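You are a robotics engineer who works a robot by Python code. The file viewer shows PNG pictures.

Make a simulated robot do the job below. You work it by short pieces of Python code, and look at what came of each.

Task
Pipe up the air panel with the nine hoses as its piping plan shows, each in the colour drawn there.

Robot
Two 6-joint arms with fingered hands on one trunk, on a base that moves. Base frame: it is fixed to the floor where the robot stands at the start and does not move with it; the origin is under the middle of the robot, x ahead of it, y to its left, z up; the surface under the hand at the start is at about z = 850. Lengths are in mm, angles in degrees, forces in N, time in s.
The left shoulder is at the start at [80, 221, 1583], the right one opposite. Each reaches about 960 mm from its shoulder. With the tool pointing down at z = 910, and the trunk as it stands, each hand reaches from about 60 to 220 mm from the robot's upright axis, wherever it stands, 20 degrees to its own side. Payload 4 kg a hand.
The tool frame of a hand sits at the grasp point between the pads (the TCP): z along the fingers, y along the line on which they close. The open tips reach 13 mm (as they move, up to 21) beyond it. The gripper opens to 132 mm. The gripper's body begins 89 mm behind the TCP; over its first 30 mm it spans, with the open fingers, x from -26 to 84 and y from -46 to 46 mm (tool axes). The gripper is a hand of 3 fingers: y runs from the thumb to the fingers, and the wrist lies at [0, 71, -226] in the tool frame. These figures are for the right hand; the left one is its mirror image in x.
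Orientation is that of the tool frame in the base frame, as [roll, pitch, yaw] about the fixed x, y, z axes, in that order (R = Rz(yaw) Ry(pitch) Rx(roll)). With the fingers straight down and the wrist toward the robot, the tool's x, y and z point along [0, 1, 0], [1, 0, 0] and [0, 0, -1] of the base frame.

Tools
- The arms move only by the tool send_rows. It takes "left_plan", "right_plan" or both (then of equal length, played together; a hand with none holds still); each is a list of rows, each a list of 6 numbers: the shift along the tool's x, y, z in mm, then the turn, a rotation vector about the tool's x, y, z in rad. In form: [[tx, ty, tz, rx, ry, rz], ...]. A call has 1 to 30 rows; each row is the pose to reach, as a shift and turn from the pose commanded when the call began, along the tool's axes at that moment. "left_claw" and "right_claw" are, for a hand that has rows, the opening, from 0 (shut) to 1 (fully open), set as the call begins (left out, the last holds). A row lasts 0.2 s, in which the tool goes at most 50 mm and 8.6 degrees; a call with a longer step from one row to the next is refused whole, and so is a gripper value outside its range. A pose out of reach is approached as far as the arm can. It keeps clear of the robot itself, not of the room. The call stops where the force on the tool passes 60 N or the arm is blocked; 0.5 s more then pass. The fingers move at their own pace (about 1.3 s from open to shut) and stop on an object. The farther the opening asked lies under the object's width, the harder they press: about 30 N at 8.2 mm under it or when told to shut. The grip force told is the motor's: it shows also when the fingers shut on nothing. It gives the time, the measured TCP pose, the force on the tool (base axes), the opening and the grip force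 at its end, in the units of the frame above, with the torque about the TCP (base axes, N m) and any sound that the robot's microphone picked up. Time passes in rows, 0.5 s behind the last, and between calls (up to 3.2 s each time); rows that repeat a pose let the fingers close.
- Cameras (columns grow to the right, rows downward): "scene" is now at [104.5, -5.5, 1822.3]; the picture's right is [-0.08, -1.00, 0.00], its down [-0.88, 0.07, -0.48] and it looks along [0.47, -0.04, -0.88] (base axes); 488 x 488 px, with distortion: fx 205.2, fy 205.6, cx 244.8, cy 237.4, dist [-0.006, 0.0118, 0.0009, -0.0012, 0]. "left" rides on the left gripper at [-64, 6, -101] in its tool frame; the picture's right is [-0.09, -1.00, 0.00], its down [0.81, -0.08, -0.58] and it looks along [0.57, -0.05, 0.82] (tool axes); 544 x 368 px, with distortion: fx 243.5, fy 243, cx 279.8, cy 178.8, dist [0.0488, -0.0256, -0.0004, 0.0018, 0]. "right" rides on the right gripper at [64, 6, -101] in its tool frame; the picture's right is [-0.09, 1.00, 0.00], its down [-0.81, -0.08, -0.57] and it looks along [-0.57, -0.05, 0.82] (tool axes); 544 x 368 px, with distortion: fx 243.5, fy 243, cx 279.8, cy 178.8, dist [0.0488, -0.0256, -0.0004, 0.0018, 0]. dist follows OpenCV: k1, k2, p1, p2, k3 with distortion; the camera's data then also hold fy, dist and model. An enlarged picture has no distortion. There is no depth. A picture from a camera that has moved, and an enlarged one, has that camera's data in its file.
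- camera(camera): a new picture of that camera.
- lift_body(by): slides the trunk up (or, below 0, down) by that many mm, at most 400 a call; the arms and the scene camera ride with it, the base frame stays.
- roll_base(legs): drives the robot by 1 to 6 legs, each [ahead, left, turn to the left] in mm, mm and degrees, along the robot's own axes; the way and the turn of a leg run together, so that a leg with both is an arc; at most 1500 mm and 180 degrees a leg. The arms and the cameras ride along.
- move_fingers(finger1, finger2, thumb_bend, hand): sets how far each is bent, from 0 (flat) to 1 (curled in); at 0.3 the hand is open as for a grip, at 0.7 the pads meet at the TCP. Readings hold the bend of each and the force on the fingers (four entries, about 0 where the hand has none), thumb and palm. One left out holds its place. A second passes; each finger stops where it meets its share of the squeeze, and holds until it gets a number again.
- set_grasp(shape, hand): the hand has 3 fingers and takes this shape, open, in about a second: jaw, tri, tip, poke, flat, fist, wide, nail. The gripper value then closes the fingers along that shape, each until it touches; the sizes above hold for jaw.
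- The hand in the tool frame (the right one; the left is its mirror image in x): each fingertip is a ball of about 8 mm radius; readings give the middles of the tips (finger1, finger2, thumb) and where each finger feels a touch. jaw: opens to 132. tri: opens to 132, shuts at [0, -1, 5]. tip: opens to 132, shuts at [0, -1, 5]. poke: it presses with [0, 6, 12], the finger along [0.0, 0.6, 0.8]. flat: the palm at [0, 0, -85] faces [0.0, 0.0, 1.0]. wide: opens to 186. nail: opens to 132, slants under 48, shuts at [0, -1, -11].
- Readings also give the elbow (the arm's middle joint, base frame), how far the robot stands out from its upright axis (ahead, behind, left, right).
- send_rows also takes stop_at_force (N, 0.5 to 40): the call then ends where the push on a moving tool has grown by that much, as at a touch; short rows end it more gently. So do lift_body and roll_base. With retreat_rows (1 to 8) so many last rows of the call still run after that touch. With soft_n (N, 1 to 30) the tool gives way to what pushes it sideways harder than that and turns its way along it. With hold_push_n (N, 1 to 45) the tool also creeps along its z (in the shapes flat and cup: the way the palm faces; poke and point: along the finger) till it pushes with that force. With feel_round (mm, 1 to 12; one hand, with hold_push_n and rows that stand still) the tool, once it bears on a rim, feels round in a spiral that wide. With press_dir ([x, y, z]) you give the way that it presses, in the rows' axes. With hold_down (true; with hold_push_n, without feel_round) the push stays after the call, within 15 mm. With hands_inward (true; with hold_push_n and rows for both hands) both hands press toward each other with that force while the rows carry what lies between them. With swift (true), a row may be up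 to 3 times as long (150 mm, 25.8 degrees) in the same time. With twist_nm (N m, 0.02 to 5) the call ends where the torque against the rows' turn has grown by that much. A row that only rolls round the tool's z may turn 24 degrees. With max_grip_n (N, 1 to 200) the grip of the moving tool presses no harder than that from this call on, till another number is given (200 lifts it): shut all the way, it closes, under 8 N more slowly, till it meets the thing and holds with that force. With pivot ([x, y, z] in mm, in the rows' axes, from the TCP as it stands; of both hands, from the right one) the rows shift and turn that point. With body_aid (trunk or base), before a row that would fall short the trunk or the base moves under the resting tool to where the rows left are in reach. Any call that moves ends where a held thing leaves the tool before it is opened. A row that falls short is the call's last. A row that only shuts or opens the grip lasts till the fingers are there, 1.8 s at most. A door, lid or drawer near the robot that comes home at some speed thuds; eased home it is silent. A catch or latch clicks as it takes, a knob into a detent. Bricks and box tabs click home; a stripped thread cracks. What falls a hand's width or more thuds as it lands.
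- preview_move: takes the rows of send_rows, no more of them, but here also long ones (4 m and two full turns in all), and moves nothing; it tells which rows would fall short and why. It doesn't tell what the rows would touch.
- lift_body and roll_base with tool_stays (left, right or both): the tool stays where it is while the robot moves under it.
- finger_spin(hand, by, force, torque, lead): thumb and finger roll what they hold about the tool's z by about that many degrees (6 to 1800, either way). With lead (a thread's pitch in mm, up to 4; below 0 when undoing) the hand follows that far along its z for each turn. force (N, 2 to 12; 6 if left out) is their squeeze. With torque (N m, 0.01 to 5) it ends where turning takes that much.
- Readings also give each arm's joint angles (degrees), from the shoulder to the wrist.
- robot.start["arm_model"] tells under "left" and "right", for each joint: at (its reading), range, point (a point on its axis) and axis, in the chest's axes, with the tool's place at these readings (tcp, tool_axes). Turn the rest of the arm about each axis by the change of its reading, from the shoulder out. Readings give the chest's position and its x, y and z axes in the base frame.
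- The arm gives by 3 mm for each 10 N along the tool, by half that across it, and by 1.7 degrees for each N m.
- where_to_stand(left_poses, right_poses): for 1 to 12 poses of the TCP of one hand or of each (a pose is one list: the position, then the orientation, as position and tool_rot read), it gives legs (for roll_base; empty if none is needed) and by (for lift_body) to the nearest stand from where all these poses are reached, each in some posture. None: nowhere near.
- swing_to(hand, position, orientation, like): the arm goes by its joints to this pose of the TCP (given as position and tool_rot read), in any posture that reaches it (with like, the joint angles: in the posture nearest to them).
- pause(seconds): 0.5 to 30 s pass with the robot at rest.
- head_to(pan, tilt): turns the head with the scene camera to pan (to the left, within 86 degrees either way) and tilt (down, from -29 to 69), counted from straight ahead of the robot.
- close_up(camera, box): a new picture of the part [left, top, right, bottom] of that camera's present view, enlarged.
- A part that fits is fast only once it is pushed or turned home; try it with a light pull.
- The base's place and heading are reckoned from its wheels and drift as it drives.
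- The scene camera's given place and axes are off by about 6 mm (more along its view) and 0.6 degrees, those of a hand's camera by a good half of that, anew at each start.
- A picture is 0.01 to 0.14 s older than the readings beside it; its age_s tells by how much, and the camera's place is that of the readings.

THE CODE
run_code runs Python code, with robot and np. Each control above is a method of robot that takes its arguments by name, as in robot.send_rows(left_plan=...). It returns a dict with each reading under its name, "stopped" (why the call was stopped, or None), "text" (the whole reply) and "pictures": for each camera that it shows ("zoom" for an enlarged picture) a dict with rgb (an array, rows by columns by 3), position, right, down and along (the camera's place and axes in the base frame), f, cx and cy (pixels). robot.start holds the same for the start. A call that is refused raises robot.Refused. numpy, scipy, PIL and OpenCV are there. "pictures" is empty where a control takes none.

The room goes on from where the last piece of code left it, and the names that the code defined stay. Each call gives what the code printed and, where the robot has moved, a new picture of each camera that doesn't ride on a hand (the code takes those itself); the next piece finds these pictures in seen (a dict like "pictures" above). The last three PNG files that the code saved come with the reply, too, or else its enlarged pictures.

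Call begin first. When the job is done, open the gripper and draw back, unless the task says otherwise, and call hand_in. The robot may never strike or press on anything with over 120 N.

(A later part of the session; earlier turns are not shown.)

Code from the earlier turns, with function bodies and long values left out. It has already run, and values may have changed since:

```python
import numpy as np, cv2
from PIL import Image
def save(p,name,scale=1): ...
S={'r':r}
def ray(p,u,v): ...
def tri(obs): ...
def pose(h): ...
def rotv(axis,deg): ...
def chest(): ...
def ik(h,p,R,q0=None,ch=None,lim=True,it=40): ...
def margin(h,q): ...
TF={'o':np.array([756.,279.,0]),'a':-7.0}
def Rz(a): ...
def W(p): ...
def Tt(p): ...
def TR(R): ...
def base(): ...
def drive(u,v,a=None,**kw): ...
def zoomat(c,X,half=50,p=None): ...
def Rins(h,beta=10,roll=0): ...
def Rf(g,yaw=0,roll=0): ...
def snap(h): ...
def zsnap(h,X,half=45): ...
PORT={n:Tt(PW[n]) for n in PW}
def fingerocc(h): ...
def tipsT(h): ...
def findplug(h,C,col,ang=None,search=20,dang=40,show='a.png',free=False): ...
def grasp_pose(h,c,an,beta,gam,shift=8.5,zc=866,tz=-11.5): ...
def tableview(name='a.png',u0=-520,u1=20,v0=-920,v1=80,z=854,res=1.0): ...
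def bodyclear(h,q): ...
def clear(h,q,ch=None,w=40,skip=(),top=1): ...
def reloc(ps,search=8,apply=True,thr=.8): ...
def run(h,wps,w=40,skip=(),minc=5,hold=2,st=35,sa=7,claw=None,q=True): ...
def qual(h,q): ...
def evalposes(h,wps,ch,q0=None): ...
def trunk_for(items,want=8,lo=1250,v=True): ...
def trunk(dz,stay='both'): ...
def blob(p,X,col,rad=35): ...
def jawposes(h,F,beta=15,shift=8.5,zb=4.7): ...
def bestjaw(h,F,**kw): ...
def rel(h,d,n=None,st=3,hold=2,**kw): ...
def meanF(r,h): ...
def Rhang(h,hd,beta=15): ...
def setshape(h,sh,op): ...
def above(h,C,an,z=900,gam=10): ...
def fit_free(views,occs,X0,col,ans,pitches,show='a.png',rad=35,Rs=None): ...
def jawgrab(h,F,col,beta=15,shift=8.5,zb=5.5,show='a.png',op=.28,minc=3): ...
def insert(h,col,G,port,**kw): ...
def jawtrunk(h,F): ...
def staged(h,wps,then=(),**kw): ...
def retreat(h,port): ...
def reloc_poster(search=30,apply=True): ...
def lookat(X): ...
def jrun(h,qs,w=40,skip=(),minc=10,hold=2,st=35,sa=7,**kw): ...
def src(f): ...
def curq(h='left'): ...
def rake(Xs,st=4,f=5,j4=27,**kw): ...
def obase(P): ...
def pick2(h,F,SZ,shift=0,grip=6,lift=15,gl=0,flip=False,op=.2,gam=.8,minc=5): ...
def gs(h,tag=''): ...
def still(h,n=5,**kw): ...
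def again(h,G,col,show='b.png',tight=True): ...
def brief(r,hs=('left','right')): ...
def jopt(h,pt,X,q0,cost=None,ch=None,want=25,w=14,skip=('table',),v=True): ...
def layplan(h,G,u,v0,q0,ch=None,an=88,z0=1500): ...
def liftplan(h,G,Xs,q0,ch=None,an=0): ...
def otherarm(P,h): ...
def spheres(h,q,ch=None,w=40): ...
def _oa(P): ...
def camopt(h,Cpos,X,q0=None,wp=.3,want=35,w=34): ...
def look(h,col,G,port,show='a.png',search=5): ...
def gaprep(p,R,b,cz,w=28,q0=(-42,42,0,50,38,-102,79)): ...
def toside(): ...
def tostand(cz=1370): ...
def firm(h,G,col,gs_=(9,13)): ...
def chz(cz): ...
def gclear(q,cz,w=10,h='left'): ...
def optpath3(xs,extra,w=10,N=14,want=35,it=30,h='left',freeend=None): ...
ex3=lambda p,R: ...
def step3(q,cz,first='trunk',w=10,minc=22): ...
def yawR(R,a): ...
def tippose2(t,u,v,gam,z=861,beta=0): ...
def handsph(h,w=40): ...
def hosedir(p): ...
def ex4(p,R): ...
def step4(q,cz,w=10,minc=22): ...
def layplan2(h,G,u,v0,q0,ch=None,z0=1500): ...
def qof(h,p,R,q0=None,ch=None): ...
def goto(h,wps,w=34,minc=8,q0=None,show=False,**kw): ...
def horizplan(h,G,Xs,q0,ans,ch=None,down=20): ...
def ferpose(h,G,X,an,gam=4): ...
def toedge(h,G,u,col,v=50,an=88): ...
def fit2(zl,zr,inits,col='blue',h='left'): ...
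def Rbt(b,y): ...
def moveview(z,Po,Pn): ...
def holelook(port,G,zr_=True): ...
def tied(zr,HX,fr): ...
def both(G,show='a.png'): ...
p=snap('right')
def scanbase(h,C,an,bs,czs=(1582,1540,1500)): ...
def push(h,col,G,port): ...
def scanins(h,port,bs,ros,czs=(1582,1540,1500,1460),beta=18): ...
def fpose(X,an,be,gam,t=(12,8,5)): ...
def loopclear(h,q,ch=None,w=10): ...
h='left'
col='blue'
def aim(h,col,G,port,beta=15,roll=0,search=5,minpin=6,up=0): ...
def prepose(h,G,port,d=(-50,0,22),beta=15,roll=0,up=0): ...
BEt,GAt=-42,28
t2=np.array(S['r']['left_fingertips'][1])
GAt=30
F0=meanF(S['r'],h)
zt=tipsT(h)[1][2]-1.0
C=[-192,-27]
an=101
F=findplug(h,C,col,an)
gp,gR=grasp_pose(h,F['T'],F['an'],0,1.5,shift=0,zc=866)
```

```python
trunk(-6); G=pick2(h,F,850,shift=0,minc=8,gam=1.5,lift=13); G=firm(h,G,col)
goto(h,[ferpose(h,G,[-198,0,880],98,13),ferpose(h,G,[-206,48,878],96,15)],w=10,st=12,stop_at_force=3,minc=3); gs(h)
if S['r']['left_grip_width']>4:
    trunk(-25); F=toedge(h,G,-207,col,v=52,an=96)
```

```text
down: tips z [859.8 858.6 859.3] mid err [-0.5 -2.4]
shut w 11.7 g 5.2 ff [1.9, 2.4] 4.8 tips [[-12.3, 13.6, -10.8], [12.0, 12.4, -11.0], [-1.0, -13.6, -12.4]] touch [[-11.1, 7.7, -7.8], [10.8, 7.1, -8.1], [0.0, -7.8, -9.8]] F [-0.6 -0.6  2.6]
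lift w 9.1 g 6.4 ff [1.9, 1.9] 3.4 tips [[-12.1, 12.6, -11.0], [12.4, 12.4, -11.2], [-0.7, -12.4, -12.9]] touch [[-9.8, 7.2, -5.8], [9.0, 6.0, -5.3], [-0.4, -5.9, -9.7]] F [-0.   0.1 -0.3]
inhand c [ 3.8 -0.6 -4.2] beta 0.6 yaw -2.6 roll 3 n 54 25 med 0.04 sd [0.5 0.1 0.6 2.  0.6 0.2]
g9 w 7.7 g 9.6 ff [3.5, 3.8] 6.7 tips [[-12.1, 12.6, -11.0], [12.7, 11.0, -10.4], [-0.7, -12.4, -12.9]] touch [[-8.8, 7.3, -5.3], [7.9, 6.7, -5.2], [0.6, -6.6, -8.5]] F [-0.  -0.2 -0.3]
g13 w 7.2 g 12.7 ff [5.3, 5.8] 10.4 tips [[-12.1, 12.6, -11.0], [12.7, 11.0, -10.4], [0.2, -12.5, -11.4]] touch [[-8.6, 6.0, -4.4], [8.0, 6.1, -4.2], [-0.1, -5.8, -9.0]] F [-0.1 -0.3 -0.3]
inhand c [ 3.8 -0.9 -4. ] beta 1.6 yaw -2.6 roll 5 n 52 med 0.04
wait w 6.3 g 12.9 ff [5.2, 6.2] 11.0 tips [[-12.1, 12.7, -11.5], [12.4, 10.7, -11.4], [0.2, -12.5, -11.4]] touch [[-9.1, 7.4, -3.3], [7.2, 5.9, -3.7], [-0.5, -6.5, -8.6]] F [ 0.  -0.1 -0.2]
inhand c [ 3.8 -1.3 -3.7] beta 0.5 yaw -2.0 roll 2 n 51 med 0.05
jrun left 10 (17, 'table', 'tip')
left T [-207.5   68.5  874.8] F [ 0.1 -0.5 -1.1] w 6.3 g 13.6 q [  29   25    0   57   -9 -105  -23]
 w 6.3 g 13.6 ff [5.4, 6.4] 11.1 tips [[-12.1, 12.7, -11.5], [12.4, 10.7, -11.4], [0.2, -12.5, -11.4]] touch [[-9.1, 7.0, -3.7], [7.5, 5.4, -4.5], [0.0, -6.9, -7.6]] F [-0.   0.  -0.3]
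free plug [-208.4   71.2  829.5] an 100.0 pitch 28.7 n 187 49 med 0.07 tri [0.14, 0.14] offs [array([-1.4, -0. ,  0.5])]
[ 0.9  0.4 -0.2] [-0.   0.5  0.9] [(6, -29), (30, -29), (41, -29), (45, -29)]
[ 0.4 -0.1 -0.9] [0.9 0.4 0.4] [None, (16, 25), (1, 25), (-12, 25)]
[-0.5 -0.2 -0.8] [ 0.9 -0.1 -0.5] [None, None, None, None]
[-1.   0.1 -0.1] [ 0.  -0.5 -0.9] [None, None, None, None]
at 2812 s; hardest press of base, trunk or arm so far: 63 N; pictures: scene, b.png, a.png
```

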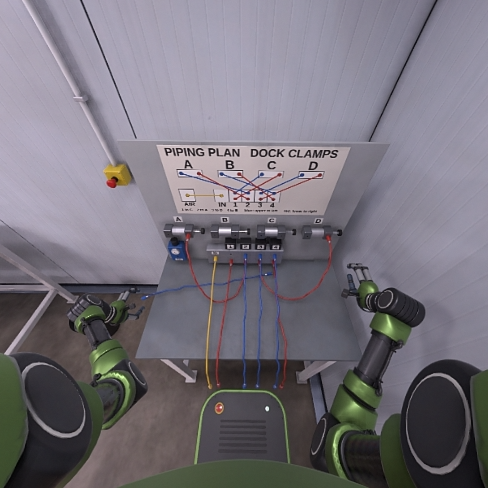

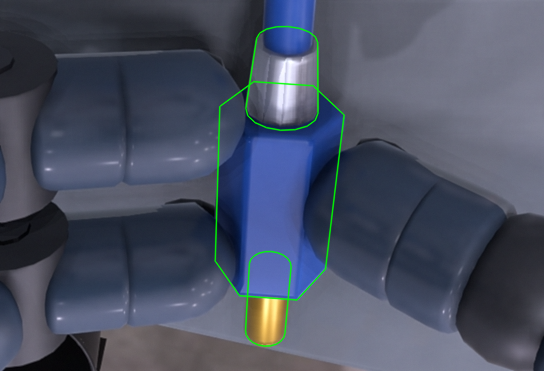

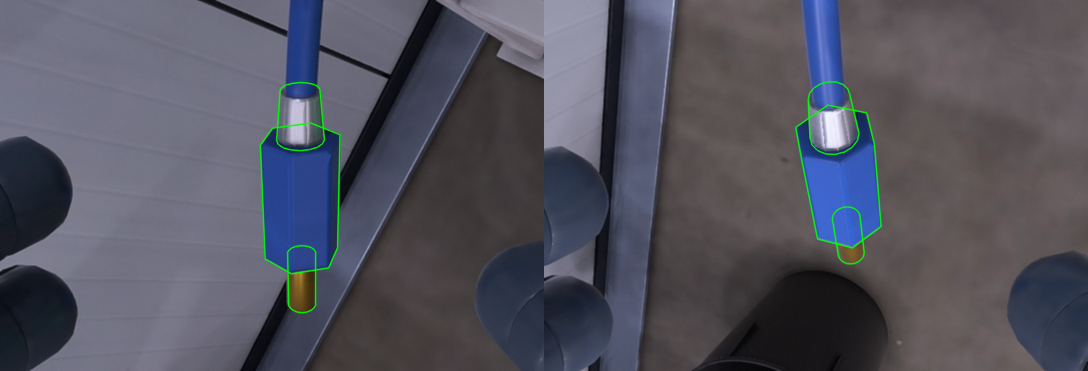

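```python
jawtrunk(h,F); G=jawgrab(h,F,col,zb=5.3,beta=11.5); Image.open('a.png').save('b.png')
still(h,3,left_claw=0,max_grip_n=18); gs(h)
tp,tR=pose(h); run(h,[(tp+[0,10,50],tR)],w=14,st=20); print(chest()[0])
qs=liftplan(h,G,[(-225,170,890),(-255,290,900),(-290,425,915)],curq(h),an=90)
jrun(h,qs,w=14,st=35); gs(h); tableview(u0=-560,v1=230); G=again(h,G,col,None)
```

```text
refit d [-0.7 -1.2 -0.5] n 85 med 0.05
w 8.2 g 30.0 [[-12.0, 11.4, 4.4], [11.7, 12.8, 4.7], [-0.4, -10.8, 3.1]] [12.5, 16.0, 0.0, 0.0, 30.6, 0.0]
inhand c [8.5 1.3 5.5] beta 12.5 yaw -3.2 roll 33 n 55 19 med 0.06 sd [0.8 0.6 0.4 1.7 0.3 0.5]
 w 8.0 g 18.2 ff [8.2, 10.5] 20.0 tips [[-12.0, 11.4, 4.4], [11.7, 12.8, 4.7], [-0.4, -10.8, 3.1]] touch [[-10.7, 5.6, 3.2], [10.1, 8.7, 5.0], [-1.0, -4.7, 4.2]] F [-0.2 -0.2  0.1]
[ -68.4  -14.1 1497.6]
q [ 42.  17.   0.  74.  -8. -93. -28.] pt [-225.  170.  890.] z [0.53, 0.21, -0.82] x [-0.23, 0.97, 0.1] (174, 'apron', 'cam')
q [ 53.  22.   0.  65.  -9. -79. -34.] pt [-255.  290.  900.] z [0.59, 0.35, -0.72] x [-0.3, 0.93, 0.2] (246, 'apron', 'cam')
q [ 63.  37.   0.  42.  -9. -61. -38.] pt [-290.  425.  915.] z [0.62, 0.47, -0.63] x [-0.37, 0.88, 0.3] (270, 'arm', 'up')
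jrun left 13 (71, 'table', 'finger')
left T [-298.4  435.5  917.1] F [0.1 0.  0.3] w 8.1 g 17.4 q [ 63  36   0  42  -8 -60 -38]
 w 8.1 g 17.4 ff [7.9, 10.4] 19.6 tips [[-12.0, 11.4, 4.4], [11.7, 12.8, 4.7], [-0.4, -10.8, 3.1]] touch [[-11.7, 6.0, 3.3], [11.2, 7.7, 5.2], [0.1, -4.9, 4.4]] F [ 0.1  0.2 -0.6]
inhand c [8.6 1.2 6.1] beta 12.9 yaw -3.1 roll 32 n 55 med 0.06
at 2826 s; hardest press of base, trunk or arm so far: 63 N; pictures: scene, b.png, a.png
```

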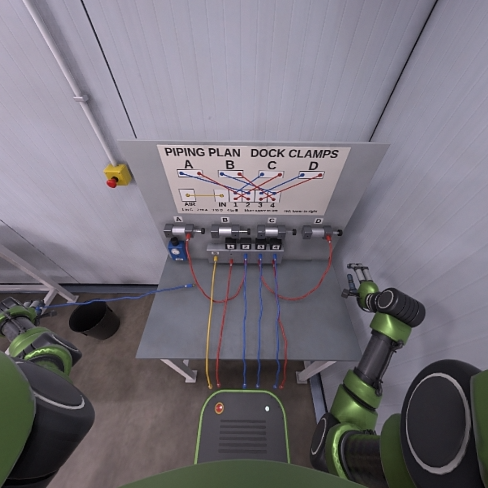

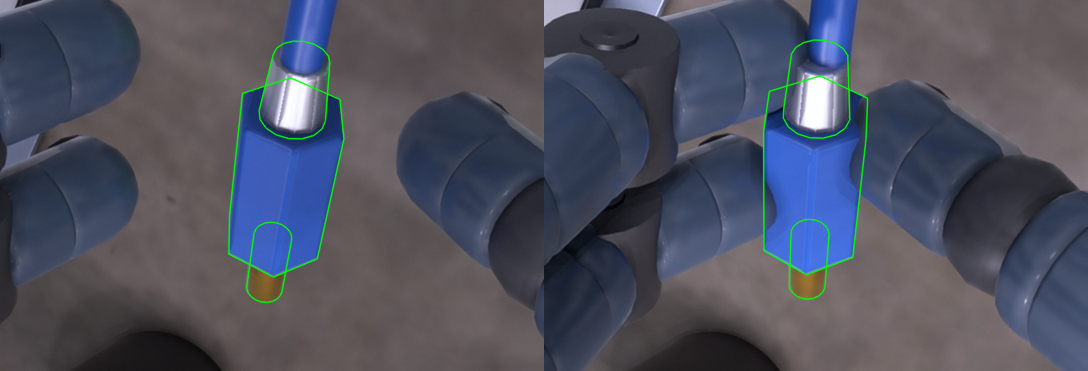

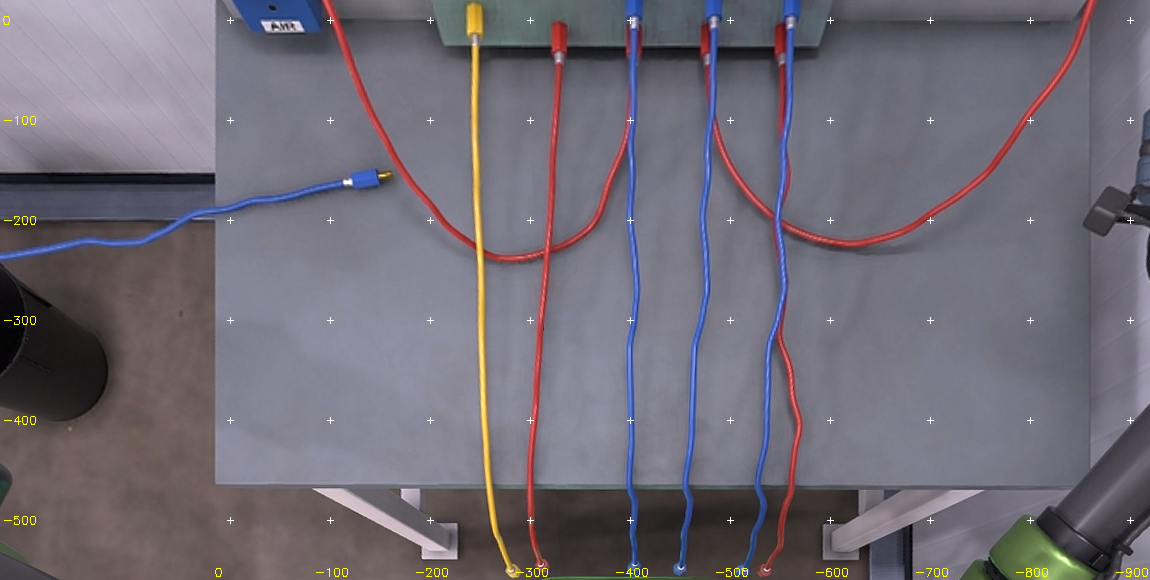

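```python
qs=liftplan(h,G,[(-295,400,1050)],curq(h),an=78); jrun(h,qs,w=14,st=35,hold=0); trunk(1582-chest()[0][2])
qs=liftplan(h,G,[(-305,300,1220)],curq(h),an=70)
qs+=liftplan(h,G,[(-320,130,1370)],qs[-1],an=40); qs+=liftplan(h,G,[(-330,-20,1450),(-345,-80,1535)],qs[-1],an=0)
jrun(h,qs,w=14,st=35); gs(h); G=again(h,G,col,None)
drive(-950,-400,tool_stays='right'); vt=-335
qs=liftplan(h,G,[(-535,-250,1525),(-535,vt,1420),(-535,vt,1250),(-535,vt,1030)],curq(h))
jrun(h,qs,w=14); gs(h); G=again(h,G,col,'b.png'); tableview(u0=-660,v1=130);
```

```text
q [ 65.  36.   0.  68.  -2. -90. -55.] pt [-295.  400. 1050.] z [0.69, 0.26, -0.68] x [-0.17, 0.97, 0.2] (270, 'arm', 'up')
jrun left 5 (270, 'arm', 'up')
left T [-300.8  414.  1050.1] F [-0.3 -0.5  0.2] w 8.1 g 17.9 q [ 65  35   0  68  -2 -90 -55]
q [  65.   25.    0.   98.    8. -107.  -61.] pt [-305.  300. 1220.] z [0.81, 0.13, -0.58] x [-0.02, 0.98, 0.18] (267, 'arm', 'up')
q [  65.    9.    0.  139.   25. -107.  -64.] pt [-320.  130. 1370.] z [0.97, 0.02, -0.22] x [0.1, 0.86, 0.51] (267, 'arm', 'up')
q [  66.    8.    0.  139.   69. -107.  -66.] pt [-330.  -20. 1450.] z [0.8, -0.58, 0.16] x [0.45, 0.75, 0.48] (267, 'arm', 'up')
q [  60.   14.    0.  139.   90. -107.  -46.] pt [-345.  -80. 1535.] z [0.59, -0.7, 0.4] x [0.65, 0.7, 0.29] (267, 'arm', 'up')
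jrun left 26 (267, 'arm', 'up')
left T [-334.3  -71.  1535.2] F [-0.4 -0.7 -0.2] w 8.1 g 18.1 q [  60   13    0  139   90 -107  -46]
 w 8.1 g 18.1 ff [6.7, 10.4] 19.3 tips [[-12.0, 11.4, 4.4], [11.6, 12.9, 6.1], [-0.4, -10.8, 3.1]] touch [[-11.0, 6.8, 3.0], [10.8, 8.1, 4.4], [-0.4, -5.2, 2.2]] F [ 0.1 -1.3  0.4]
inhand c [9.3 1.3 7.2] beta 14.8 yaw -2.2 roll 31 n 53 med 0.05
base [-947.1 -397.2   -0.5] None [741.0, 290.0, 558.0, 432.0]
q [  31.   10.    0.  139.   91. -107.  -39.] pt [-535. -250. 1525.] z [0.24, -0.87, 0.43] x [0.94, 0.32, 0.13] (282, 'arm', 'up')
q [  16.   -2.    0.  139.   72. -107.  -46.] pt [-535. -335. 1420.] z [0.27, -0.92, 0.27] x [0.96, 0.28, -0.0] (282, 'arm', 'up')
q [   8.  -14.    0.  139.   35. -107.  -56.] pt [-535. -335. 1250.] z [0.43, -0.87, -0.24] x [0.9, 0.44, 0.04] (226, 'body', 'elbow')
q [-10. -16.   0. 117.   2. -91. -56.] pt [-535. -335. 1030.] z [0.37, -0.64, -0.68] x [0.91, 0.4, 0.12] (218, 'apron', 'finger')
jrun left 23 (174, 'table', 'finger')
left T [-526.6 -327.8 1033.5] F [-1.3 -0.6  0. ] w 8.1 g 18.0 q [-10 -16   0 117   2 -91 -56]
 w 8.1 g 18.0 ff [7.3, 10.4] 19.4 tips [[-12.0, 11.4, 4.4], [11.6, 12.9, 6.1], [-0.4, -10.8, 3.1]] touch [[-11.4, 6.3, 2.6], [11.5, 8.9, 4.5], [-0.1, -5.3, 2.8]] F [-0.6  0.2 -0.5]
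inhand c [8.7 1.4 6.4] beta 14.5 yaw -2.0 roll 30 n 52 med 0.05
at 2852 s; hardest press of base, trunk or arm so far: 63 N; pictures: scene, b.png, a.png
```

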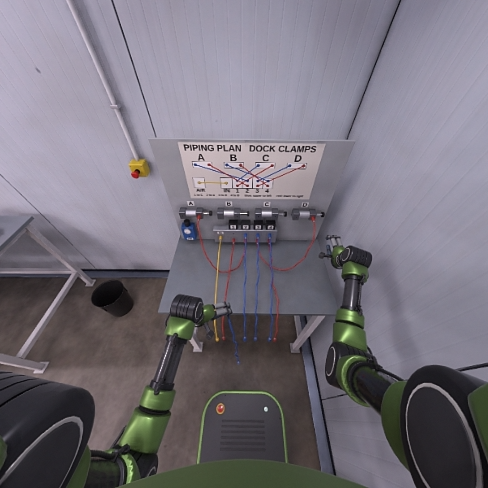

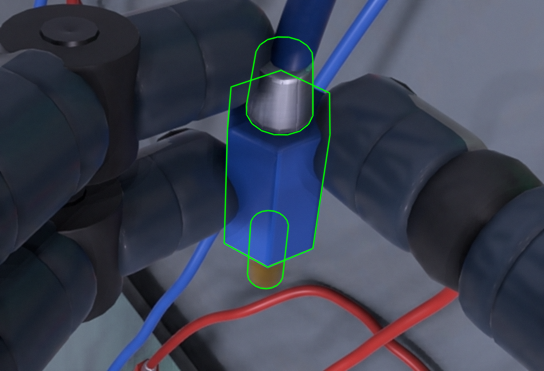

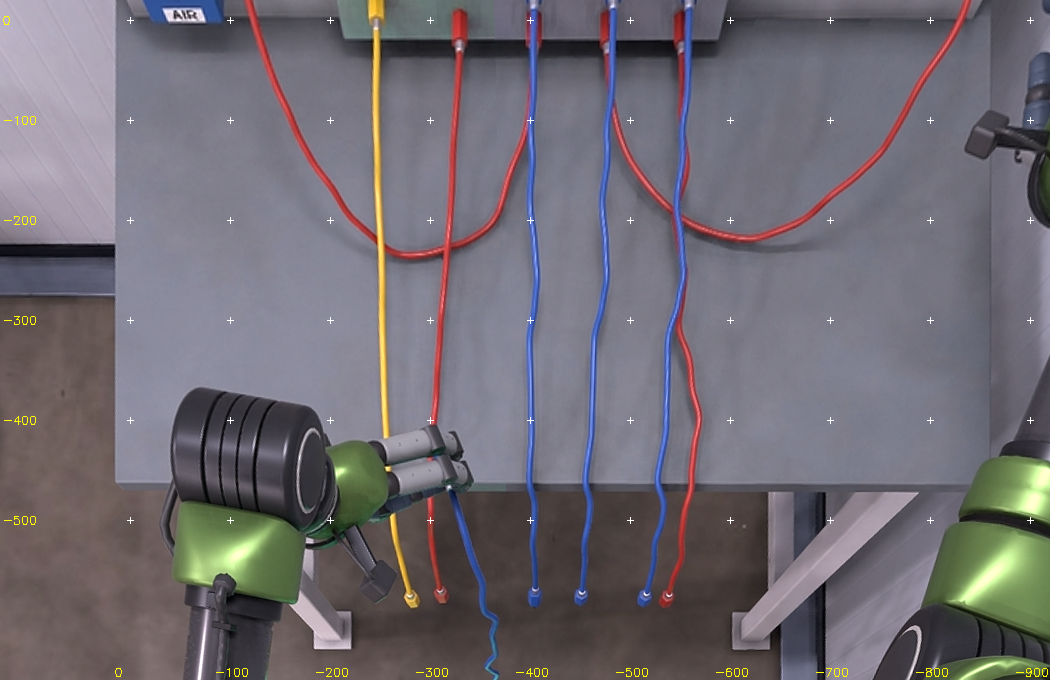

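```python
qs=liftplan(h,G,[(-420,-340,1010),(-330,-340,1010)],curq(h)); jrun(h,qs,w=14)
drive(-740,-400,tool_stays='both'); lookat([0,-400,1100]); reloc_poster(); gs(h)
G=again(h,G,col,None); port='U1'; RO=0; UP=1.5; BE=np.degrees(np.arcsin(G['Rt'][2,0])); v=PORT[port][1]
pp=prepose(h,G,port,roll=RO,beta=BE,up=UP); fin=prepose(h,G,port,(18,0,0),roll=RO,beta=BE,up=UP)
q,e=ik(h,*prepose(h,G,port,(13,0,0),roll=RO,beta=BE,up=UP),ch=chz(1510),lim=False); print(np.round(q),e,clear(h,q,chz(1510),w=14,top=3))
staged(h,[(W([-210,v,1015]),Rins(h,28,RO)),pp],then=[fin],w=14,st=22,hold=3); reloc([snap(h)])
still(h,4,left_claw=0,max_grip_n=28); gs(h); G=again(h,G,col,None)
G=aim(h,col,G,port,roll=RO,beta=BE,up=UP)
```

```text
q [-11.  -1.   0.  99.  -5. -84. -55.] pt [-420. -340. 1010.] z [0.45, -0.56, -0.69] x [0.88, 0.39, 0.25] (173, 'apron', 'finger')
q [-10.  12.   0.  84.  -6. -80. -55.] pt [-330. -340. 1010.] z [0.47, -0.54, -0.7] x [0.87, 0.4, 0.28] (174, 'apron', 'finger')
jrun left 7 (136, 'table', 'finger')
left T [-317.  -332.4 1010.9] F [-1.1 -0.2  0.2] w 8.1 g 17.5 q [-10  12   0  84  -7 -80 -55]
base [-747.7 -401.4   -0.2] None [533.0, 290.0, 311.0, 436.0]
poster n 14 shift [-0.55, -0.28, 0.01] med 0.12
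 w 8.1 g 18.4 ff [6.9, 10.6] 19.5 tips [[-12.0, 11.4, 4.4], [11.6, 12.9, 6.1], [-0.4, -10.8, 3.1]] touch [[-10.8, 6.1, 2.6], [10.5, 7.9, 4.8], [0.4, -5.1, 2.6]] F [-0.2 -0.4 -0.2]
inhand c [8.  1.3 5.3] beta 17.5 yaw -2.4 roll 30 n 51 med 0.08
[-22.  31.   0.  58. -44. -89. -62.] 0.0036757210340366783 [(0, 'mani', 'tip'), (15, 'cyl', 'cam'), (46, 'panel', 'tip'), (892, 'body', 'elbow')]
staged [1582. 1582. 1582.] [18, 18, 11]
reloc: too few 1
 w 8.4 g 27.9 ff [10.5, 15.2] 27.8 tips [[-12.0, 11.4, 4.4], [11.6, 13.9, 5.6], [-0.2, -10.3, 3.0]] touch [[-10.3, 5.4, 1.7], [11.1, 9.1, 5.1], [0.2, -4.6, 3.1]] F [-0.5  0.2 -0.2]
inhand c [9.2 1.6 6.6] beta 19.2 yaw -3.6 roll 31 n 48 med 0.06
inhand c [9.1 1.7 6.3] beta 19.8 yaw -3.7 roll 31 n 48 14 med 0.05 sd [1.  0.6 0.3 1.5 0.3 0.5]
  tip-port [-16.1   0.4   0.2] dir [-0.3  0.5] hole (array([ 0. ,  0.3, -0.3]), np.float64(3.71), 57, 0.03)
inhand c [9.7 1.6 7.2] beta 19.1 yaw -3.8 roll 31 n 48 14 med 0.07 sd [1.  0.6 0.4 1.5 0.4 0.5]
  tip-port [-5.1 -0.1 -0.7] dir [0.4 2.2] hole (array([ 0. , -1. ,  0.4]), np.float64(3.71), 39, 0.03)
err [ 5.1 -0.9  1. ]
at 2874 s; hardest press of base, trunk or arm so far: 63 N; pictures: scene, a.png
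```

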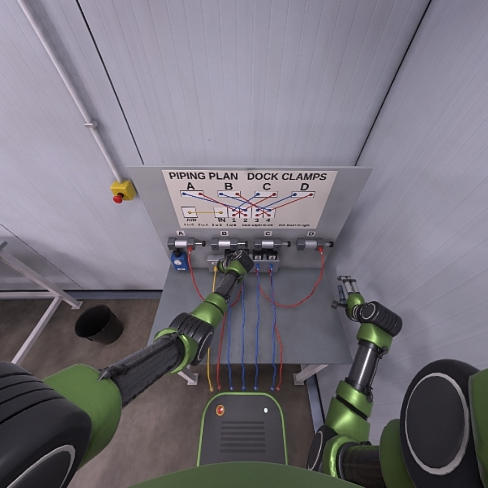

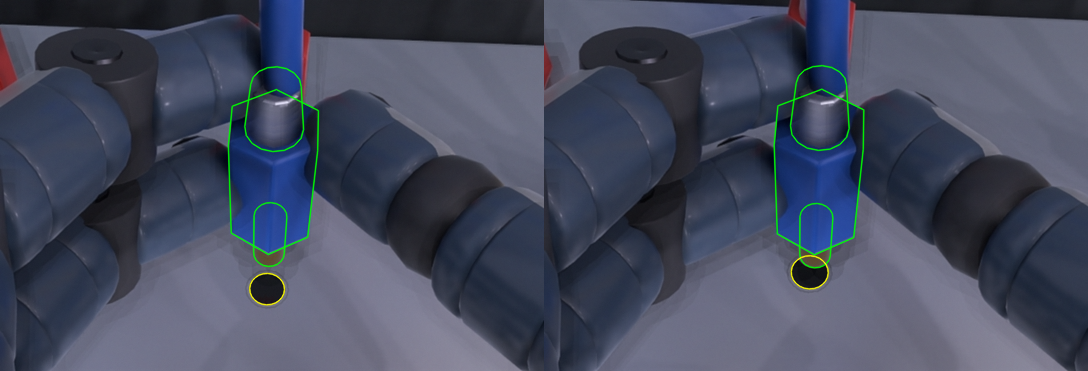

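```python
G['err']=G['err']+[0,0,-.4]; insert(h,col,G,port)
```

```text
push 4.0:-2,1,-2 6.2:-2,1,-0 7.8:-5,1,-0 9.0:-4,1,-0 9.4:-8,1,0 9.8:-11,1,2 11.4:-14,1,2 12.5:-17,2,3 13.3:-19,2,2 17.7:-17,2,2 ['heard: snap']
 pull [-5.  -1.3  1.6  3.2] depth 16.2 ['hardest press of base, trunk or arm so far: 63 N', 'stops so far: 1']
 seated U1 [-13.2  -1.2   1.3] n 64
at 2897 s; hardest press of base, trunk or arm so far: 63 N; pictures: scene, b.png
```

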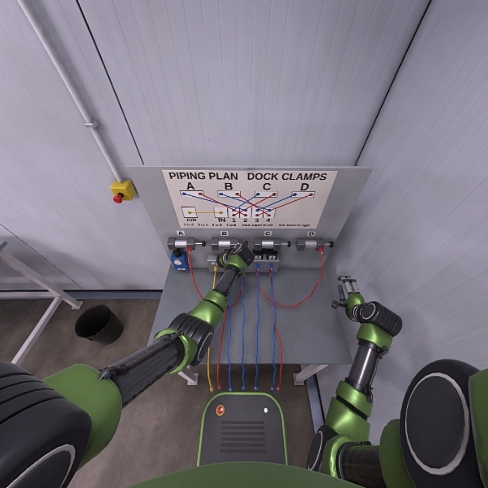

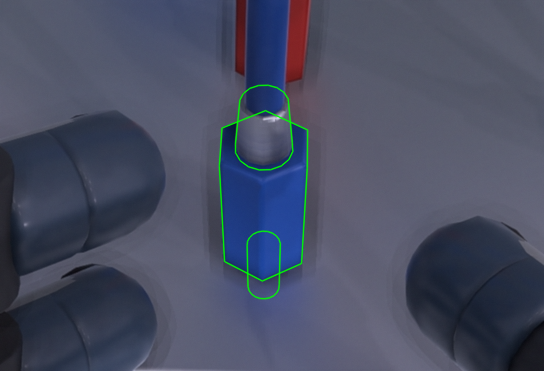

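```python
retreat(h,port); lookat([0,-400,1100]); reloc_poster(); tableview(u0=-620,v1=130);
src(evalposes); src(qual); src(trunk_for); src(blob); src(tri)
def chb(bu,bv,cz):
    c,Cc=chest(); b=base(); return (np.r_[c[:2]+(Rz(TF['a'])@np.array([bu-b[0],bv-b[1],0]))[:2],cz],Cc)
for X,g in(([-240,-785,1110],70),([-260,-785,1020],70),([-260,-785,1000],60),([-300,-785,1000],70)):
    print(X,g,[[round(evalposes('right',[(W(X),Rf(g))],chb(bu,-410,cz))) for cz in(1582,1500,1420,1340,1300)] for bu in(-740,-895)])
```

```text
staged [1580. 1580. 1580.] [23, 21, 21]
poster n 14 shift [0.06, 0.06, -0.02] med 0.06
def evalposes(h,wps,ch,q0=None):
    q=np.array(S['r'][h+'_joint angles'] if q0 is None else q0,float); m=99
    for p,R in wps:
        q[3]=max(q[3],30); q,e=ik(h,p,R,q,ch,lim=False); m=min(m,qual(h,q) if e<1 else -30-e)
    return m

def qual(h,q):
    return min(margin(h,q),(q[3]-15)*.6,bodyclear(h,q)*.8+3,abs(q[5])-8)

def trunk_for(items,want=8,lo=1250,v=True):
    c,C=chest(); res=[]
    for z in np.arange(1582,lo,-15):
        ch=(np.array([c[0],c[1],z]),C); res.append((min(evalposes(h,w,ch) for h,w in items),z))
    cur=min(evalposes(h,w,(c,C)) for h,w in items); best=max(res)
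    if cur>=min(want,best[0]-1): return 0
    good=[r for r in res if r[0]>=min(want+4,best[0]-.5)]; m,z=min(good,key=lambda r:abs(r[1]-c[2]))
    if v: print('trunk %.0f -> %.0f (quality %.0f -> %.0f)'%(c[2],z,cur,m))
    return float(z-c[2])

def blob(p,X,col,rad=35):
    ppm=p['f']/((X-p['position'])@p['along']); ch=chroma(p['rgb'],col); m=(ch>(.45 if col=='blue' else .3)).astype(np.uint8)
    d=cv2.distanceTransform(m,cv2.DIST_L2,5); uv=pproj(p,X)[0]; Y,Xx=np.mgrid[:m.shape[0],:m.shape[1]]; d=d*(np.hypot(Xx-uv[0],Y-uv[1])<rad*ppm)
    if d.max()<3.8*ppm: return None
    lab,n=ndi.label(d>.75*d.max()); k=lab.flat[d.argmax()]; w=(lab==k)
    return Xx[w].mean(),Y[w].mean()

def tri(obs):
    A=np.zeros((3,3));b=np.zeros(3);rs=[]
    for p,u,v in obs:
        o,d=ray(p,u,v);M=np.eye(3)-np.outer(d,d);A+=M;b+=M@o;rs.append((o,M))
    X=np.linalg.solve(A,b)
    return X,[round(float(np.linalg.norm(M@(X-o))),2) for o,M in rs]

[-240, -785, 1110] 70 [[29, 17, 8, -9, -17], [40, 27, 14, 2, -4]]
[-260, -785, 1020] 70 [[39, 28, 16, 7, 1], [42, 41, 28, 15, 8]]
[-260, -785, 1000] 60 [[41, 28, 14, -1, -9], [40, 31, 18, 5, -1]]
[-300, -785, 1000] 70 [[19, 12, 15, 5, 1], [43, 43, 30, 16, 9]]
at 2904 s; hardest press of base, trunk or arm so far: 63 N; pictures: scene, a.png
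```

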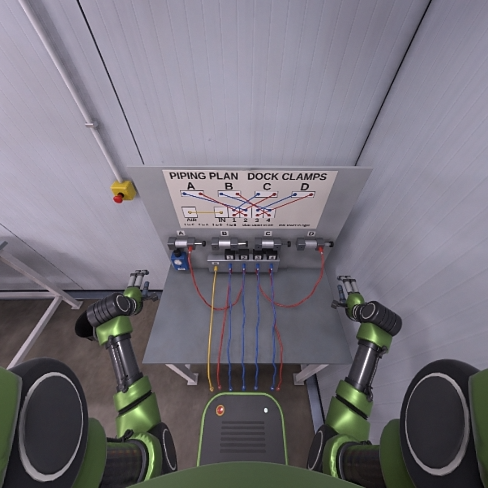

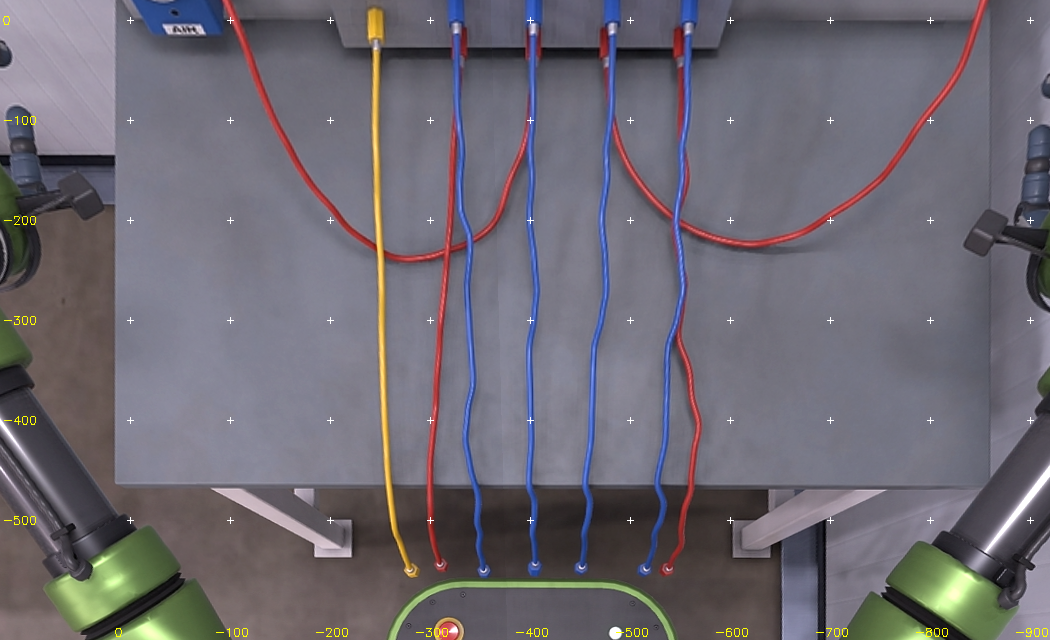

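```python
run('right',[(W([-280,-785,1015]),Rf(70))],claw=.2)
def scanhang(h,X,bs,hds,czs=(1420,1370,1320,1280)):
    for bu,bv in bs:
        row=[]
        for hd in hds:
            R=Rhang(h,hd,12); best=(-99,0)
            for cz in czs:
                ch=chb(bu,bv,cz); m=99
                for back in(0,50):
                    q,e=ik(h,W(X)-R[:,2]*back,R,ch=ch,lim=False); m=min(m,qual(h,q) if e<1 else -50)
                best=max(best,(round(m),cz))
            row.append(best)
        print(X,(bu,bv),row)
hds=(-60,-40,-20,0,20)
for X in([-530,-258,695],[-530,-404,705],[-530,-540,705]): scanhang('left',X,[(-895,-420),(-980,-420),(-1060,-420)],hds)
```

```text
[-530, -258, 695] (-895, -420) [(-7, 1370), (7, 1420), (14, 1420), (2, 1420), (-75, 1280)]
[-530, -258, 695] (-980, -420) [(-8, 1320), (9, 1370), (26, 1370), (22, 1370), (-33, 1280)]
[-530, -258, 695] (-1060, -420) [(-6, 1280), (11, 1320), (33, 1280), (35, 1320), (-1, 1280)]
[-530, -404, 705] (-895, -420) [(10, 1420), (23, 1370), (25, 1320), (23, 1320), (19, 1370)]
[-530, -404, 705] (-980, -420) [(13, 1370), (32, 1320), (36, 1320), (-19, 1320), (31, 1320)]
[-530, -404, 705] (-1060, -420) [(12, 1320), (32, 1280), (39, 1280), (3, 1280), (21, 1320)]
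[-530, -540, 705] (-895, -420) [(35, 1280), (33, 1320), (11, 1320), (21, 1370), (-34, 1280)]
[-530, -540, 705] (-980, -420) [(30, 1280), (39, 1280), (11, 1320), (19, 1320), (-36, 1280)]
[-530, -540, 705] (-1060, -420) [(23, 1280), (32, 1280), (18, 1320), (13, 1320), (-42, 1280)]
at 2907 s; hardest press of base, trunk or arm so far: 63 N; pictures: scene
```

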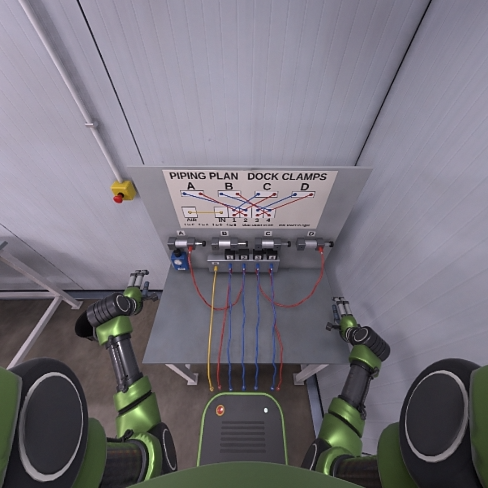

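```python
drive(-980,-320,tool_stays='right'); lookat([0,-400,1100]); reloc_poster()
zs=zoomat('scene',W([-520,-400,720]),48); save(zs,'a.png',1.8); ZS0=zs
print(Tt(pose('left')[0]),Tt(pose('right')[0]),curq('right').round())
```

```text
base [-976.4 -318.8   -0.5] None [725.0, 290.0, 424.0, 521.0]
poster n 14 shift [2.04, -2.3, -0.05] med 0.07
[-461.9   60.9 1129.3] [-278.8 -787.2 1013. ] [ 29.  20.   0.  63.  18. -57. -36.]
at 2915 s; hardest press of base, trunk or arm so far: 63 N; pictures: scene, a.png
```

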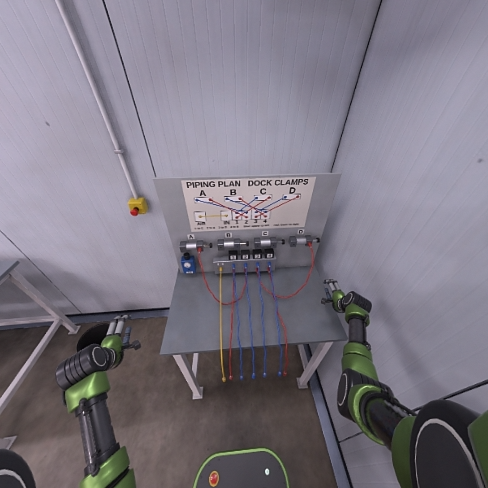

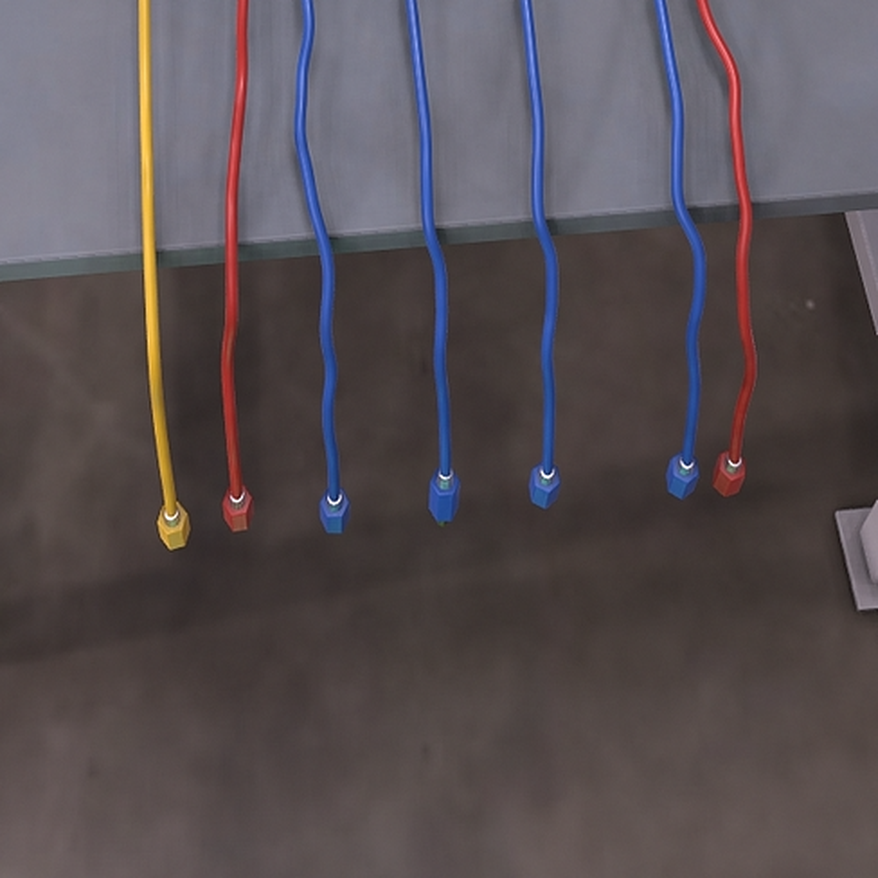

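```python
PX={'IN':(173,530),'L1':(238,513),'U1':(335,514),'U2':(445,499),'U3':(545,487),'U4':(683,479),'L4':(730,475)}
RAY={k:ray(ZS0,x/1.8,y/1.8) for k,(x,y) in PX.items()}; HANG={}
for k,(o,d) in RAY.items():
    HANG[k]=Tt(o+d*((700-o[2])/d[2])); print(k,HANG[k].round())
h='left'; col='yellow'; X0=W(HANG['IN']); hd=-35
Rh=Rhang(h,hd,15)
staged(h,[(W([-600,-60,950]),Rf(65,-30)@rotv([0,0,1],60)),(X0-Rh[:,2]*100+[0,0,25],Rh)],hold=3); setshape(h,'jaw',.4)
p=snap(h); save(p,'b.png',1.8)
```

```text
IN [-543. -261.  700.]
L1 [-538. -295.  700.]
U1 [-543. -345.  700.]
U2 [-541. -404.  700.]
U3 [-539. -457.  700.]
U4 [-542. -530.  700.]
L4 [-542. -556.  700.]
staged [1532. 1532.] [-47, -55]
Traceback (most recent call last):
  File "code359", line 7, in <module>
    staged(h,[(W([-600,-60,950]),Rf(65,-30)@rotv([0,0,1],60)),(X0-Rh[:,2]*100+[0,0,25],Rh)],hold=3); setshape(h,'jaw',.4)
    ~~~~~~^^^^^^^^^^^^^^^^^^^^^^^^^^^^^^^^^^^^^^^^^^^^^^^^^^^^^^^^^^^^^^^^^^^^^^^^^^^^^^^^^^^^^^^^^
  File "code95", line 29, in staged
    if v>900: raise RuntimeError('no staged plan')
              ^^^^^^^^^^^^^^^^^^^^^^^^^^^^^^^^^^^^
RuntimeError: no staged plan
at 2915 s; hardest press of base, trunk or arm so far: 63 N; pictures: none, as the robot has not moved
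```

```python
staged(h,[(W([-600,-80,920]),Rf(65,-25)@rotv([0,0,1],-50)),(X0-Rh[:,2]*100+[0,0,25],Rh)],hold=3); setshape(h,'jaw',.4)
p=snap(h); save(p,'b.png',1.8); print(curq(h).round(),chest()[0])
```

```text
staged [1507. 1507.] [7, 7]
left T [-567.   -44.9  973.4] F [-0.1 -0.1 -0.4] w 33.7 g 0.0 q [ 42 -24   0 116  37 -97 -32]
  stopped: None ["left hand out of reach, approached as far as the arm can: row 7 (row 7: the arm would meet the robot's body; short by 9.0 mm and 2.0 degrees)"]
Traceback (most recent call last):
  File "code360", line 1, in <module>
    staged(h,[(W([-600,-80,920]),Rf(65,-25)@rotv([0,0,1],-50)),(X0-Rh[:,2]*100+[0,0,25],Rh)],hold=3); setshape(h,'jaw',.4)
    ~~~~~~^^^^^^^^^^^^^^^^^^^^^^^^^^^^^^^^^^^^^^^^^^^^^^^^^^^^^^^^^^^^^^^^^^^^^^^^^^^^^^^^^^^^^^^^^^
  File "code95", line 35, in staged
    r=run(h,wps[i:j+1],**kw); i=j+1
  File "code60", line 15, in run
    if r['stopped'] or 'out of reach' in r['text']: brief(r,(h,)); raise RuntimeError('stopped')
                                                                   ^^^^^^^^^^^^^^^^^^^^^^^^^^^^^
RuntimeError: stopped
at 2919 s; hardest press of base, trunk or arm so far: 63 N; pictures: scene
```

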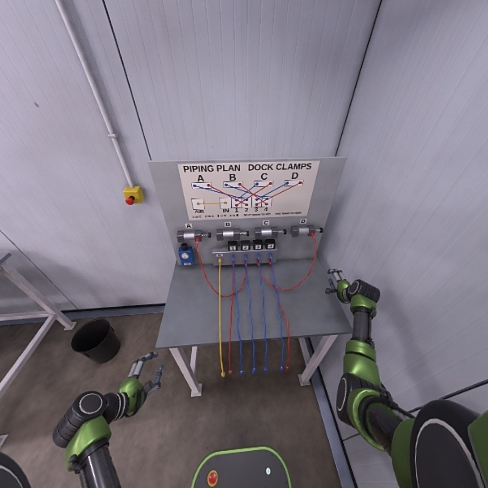

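```python
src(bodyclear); print(bodyclear(h,curq(h)))
pt=X0-Rh[:,2]*100+[0,0,25]
for cz in(1507,1460,1420,1380,1340):
    q,e=ik(h,pt,Rh,ch=chz(cz),lim=False); print(cz,np.round(q),round(e,1),round(qual(h,q)),round(bodyclear(h,q)),[round(bodyclear(h,curq(h)+(q-curq(h))*f)) for f in(.25,.5,.75)],[clear(h,curq(h)+(q-curq(h))*f,w=50)[:2] for f in(.25,.5,.75,1)])
```

```text
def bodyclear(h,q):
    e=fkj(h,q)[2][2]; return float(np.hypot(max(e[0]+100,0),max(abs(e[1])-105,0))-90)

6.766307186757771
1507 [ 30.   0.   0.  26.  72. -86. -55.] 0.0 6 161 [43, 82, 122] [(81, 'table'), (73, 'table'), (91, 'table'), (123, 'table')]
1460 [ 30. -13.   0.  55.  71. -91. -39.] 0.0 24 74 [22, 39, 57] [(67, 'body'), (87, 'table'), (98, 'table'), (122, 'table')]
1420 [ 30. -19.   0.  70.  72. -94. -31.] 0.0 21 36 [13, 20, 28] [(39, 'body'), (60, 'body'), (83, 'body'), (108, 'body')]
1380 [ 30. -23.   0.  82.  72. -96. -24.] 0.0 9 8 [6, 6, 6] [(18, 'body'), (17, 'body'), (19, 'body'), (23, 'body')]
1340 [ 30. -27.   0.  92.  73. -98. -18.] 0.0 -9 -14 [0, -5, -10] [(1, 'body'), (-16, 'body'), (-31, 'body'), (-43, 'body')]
at 2919 s; hardest press of base, trunk or arm so far: 63 N; pictures: none, as the robot has not moved
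```

```python
def qual(h,q): return min(margin(h,q),(q[3]-15)*.6,bodyclear(h,q)*.8-4,abs(q[5])-8)
goto(h,[(pt+[0,0,15],Rh)],w=50); trunk(1455-chest()[0][2]); setshape(h,'jaw',.4)
p=snap(h); save(p,'b.png',1.8); print(curq(h).round(),chest()[0])
```

```text
jrun left 11 (48, 'body', 'elbow')
left T [-621.3 -204.5  765. ] F [ 0.3  0.  -0.3] w 33.7 g 0.1 q [ 30  -6   0  39  71 -89 -48]
[ 30. -16.   0.  62.  71. -93. -36.] [-278.4  116.2 1457.3]
at 2926 s; hardest press of base, trunk or arm so far: 63 N; pictures: scene, b.png
```

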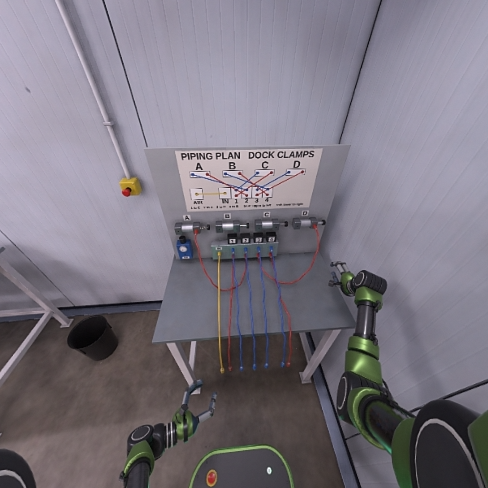

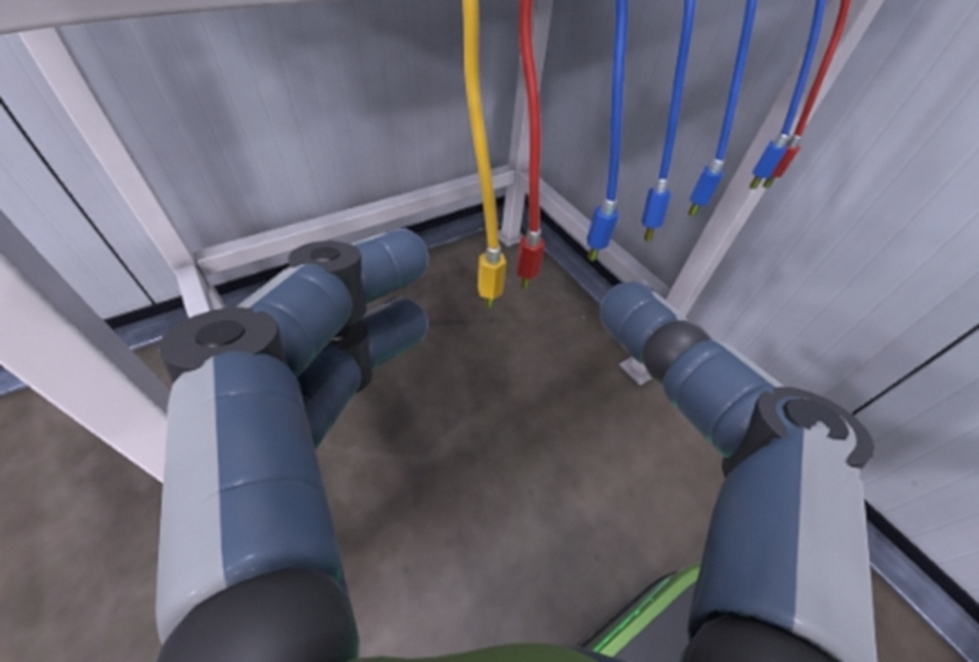

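```python
PH={'IN':(491,277),'L1':(530,257),'U1':(601,228),'U2':(656,207),'U3':(705,186),'U4':(769,159),'L4':(786,160)}
for k in PH:
    X,e=tri([(p,PH[k][0]/1.8,PH[k][1]/1.8),(ZS0,PX[k][0]/1.8,PX[k][1]/1.8)]); HANG[k]=Tt(X); print(k,HANG[k].round(),e)
def hangfit(h,X1,col,hd,dh=25,d=(48,42),zs=((18,18),(0,-18))):
    V=[];O=[]
    for (be,dz),dd,hh in zip(zs,d,(hd+dh/2,hd-dh/2)):
        Rh=Rhang(h,hh,be); staged(h,[(X1-Rh[:,2]*dd+[0,0,dz],Rh)],hold=4,st=20,w=55); V.append(zsnap(h,X1,52)); O.append(fingerocc(h))
    F=fit_free(V[::-1],O[::-1],X1,col,[180],[88,70],rad=22); F['V']=V
    return F
def jawopts(h,F,beta=11,zb=5.4,others=()):
    out=[]
    for p_,R_ in jawposes(h,F,beta=beta,zb=zb):
        z=TR(R_)[:,2]; hd=np.degrees(np.arctan2(z[1],z[0]))
        if abs(hd)>90: continue
        row=[]
        for cz in(1500,1460,1420,1380,1340,1300):
            q,e=ik(h,p_,R_,ch=chz(cz),lim=False); row.append(round(qual(h,q)) if e<1 else None)
        print('hd %.0f'%hd,'z',z,row,[(R_.T@(W(HANG[k])-p_)).round().tolist() for k in others]); out.append((hd,p_,R_))
    return out
F=hangfit(h,W(HANG['IN']),col,-25); JO=jawopts(h,F,others=['L1'])
```

```text
IN [-536. -259.  679.] [0.7, 0.7]
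L1 [-530. -294.  674.] [1.01, 1.01]
U1 [-537. -345.  682.] [1.05, 1.05]
U2 [-533. -405.  676.] [1.18, 1.18]
U3 [-532. -459.  677.] [0.92, 0.92]
U4 [-535. -534.  681.] [1.31, 1.31]
L4 [-535. -561.  674.] [0.64, 0.64]
staged [1457.] [19]
staged [1332.] [14]
free plug [-532.6 -260.3  678.1] an -24.1 pitch 89.0 n 182 58 med 0.04 tri [0.78, 0.78] offs [array([-0.8,  2. ,  0.2])]
hd 49 z [ 0.6  0.7 -0.2] [None, None, None, None, -99, -103] [[17.0, -24.0, -15.0]]
hd -11 z [ 1.  -0.2 -0.2] [None, None, 9, 23, 32, 31] [[11.0, -33.0, 16.0]]
hd -70 z [ 0.3 -0.9 -0.2] [None, None, None, None, 8, 2] [[6.0, -9.0, 40.0]]
at 2934 s; hardest press of base, trunk or arm so far: 63 N; pictures: scene, a.png
```

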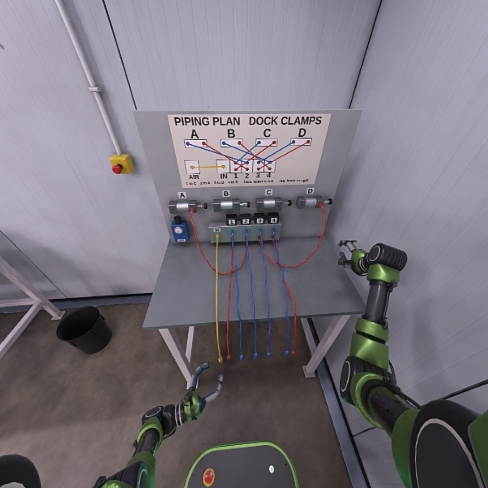

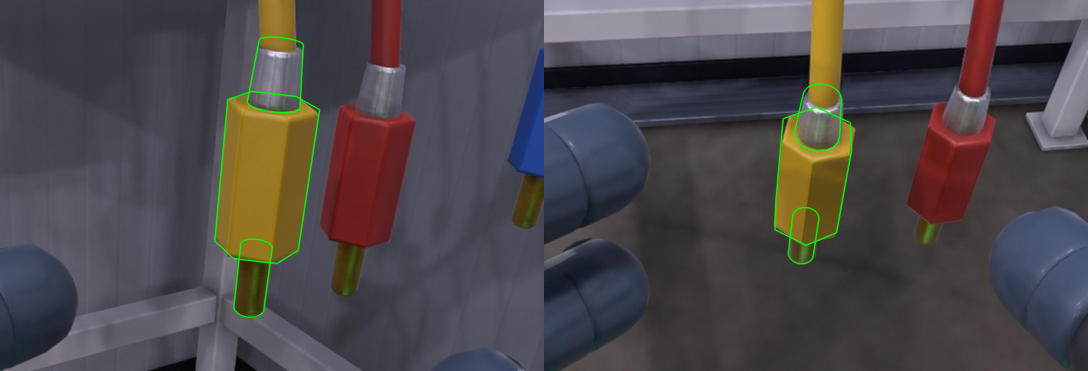

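```python
gp,gR=bestjaw(h,F,beta=14,zb=5.4); print(TR(gR)[:,2]); run(h,[(gp-gR[:,2]*45,gR)],st=20,w=55,claw=.2)
G=jawgrab(h,F,col,zb=5.4,beta=14,op=.2); still(h,3,left_claw=0,max_grip_n=18); gs(h)
```

```text
[ 1.  -0.2 -0.2]
refit d [-1.7  2.3 -0.5] n 68 med 0.08
w 7.3 g 29.6 [[-12.5, 11.9, 4.6], [12.0, 9.5, 5.3], [0.3, -8.2, 1.9]] [13.5, 13.6, 0.0, 0.0, 26.3, 0.0]
inhand c [ 6.8  1.3 12. ] beta 26.1 yaw -4.9 roll 57 n 18 7 med 0.03 sd [1.5 1.5 0.8 3.5 1.1 0.9]
 w 7.0 g 17.6 ff [8.4, 8.1] 16.5 tips [[-12.5, 11.9, 4.6], [12.0, 9.5, 5.3], [0.0, -9.1, 2.5]] touch [[-11.3, 7.0, 4.7], [9.7, 7.7, 9.9], [-0.8, -3.7, 5.5]] F [ 0. -0. -0.]
at 2946 s; hardest press of base, trunk or arm so far: 63 N; pictures: scene, a.png
```

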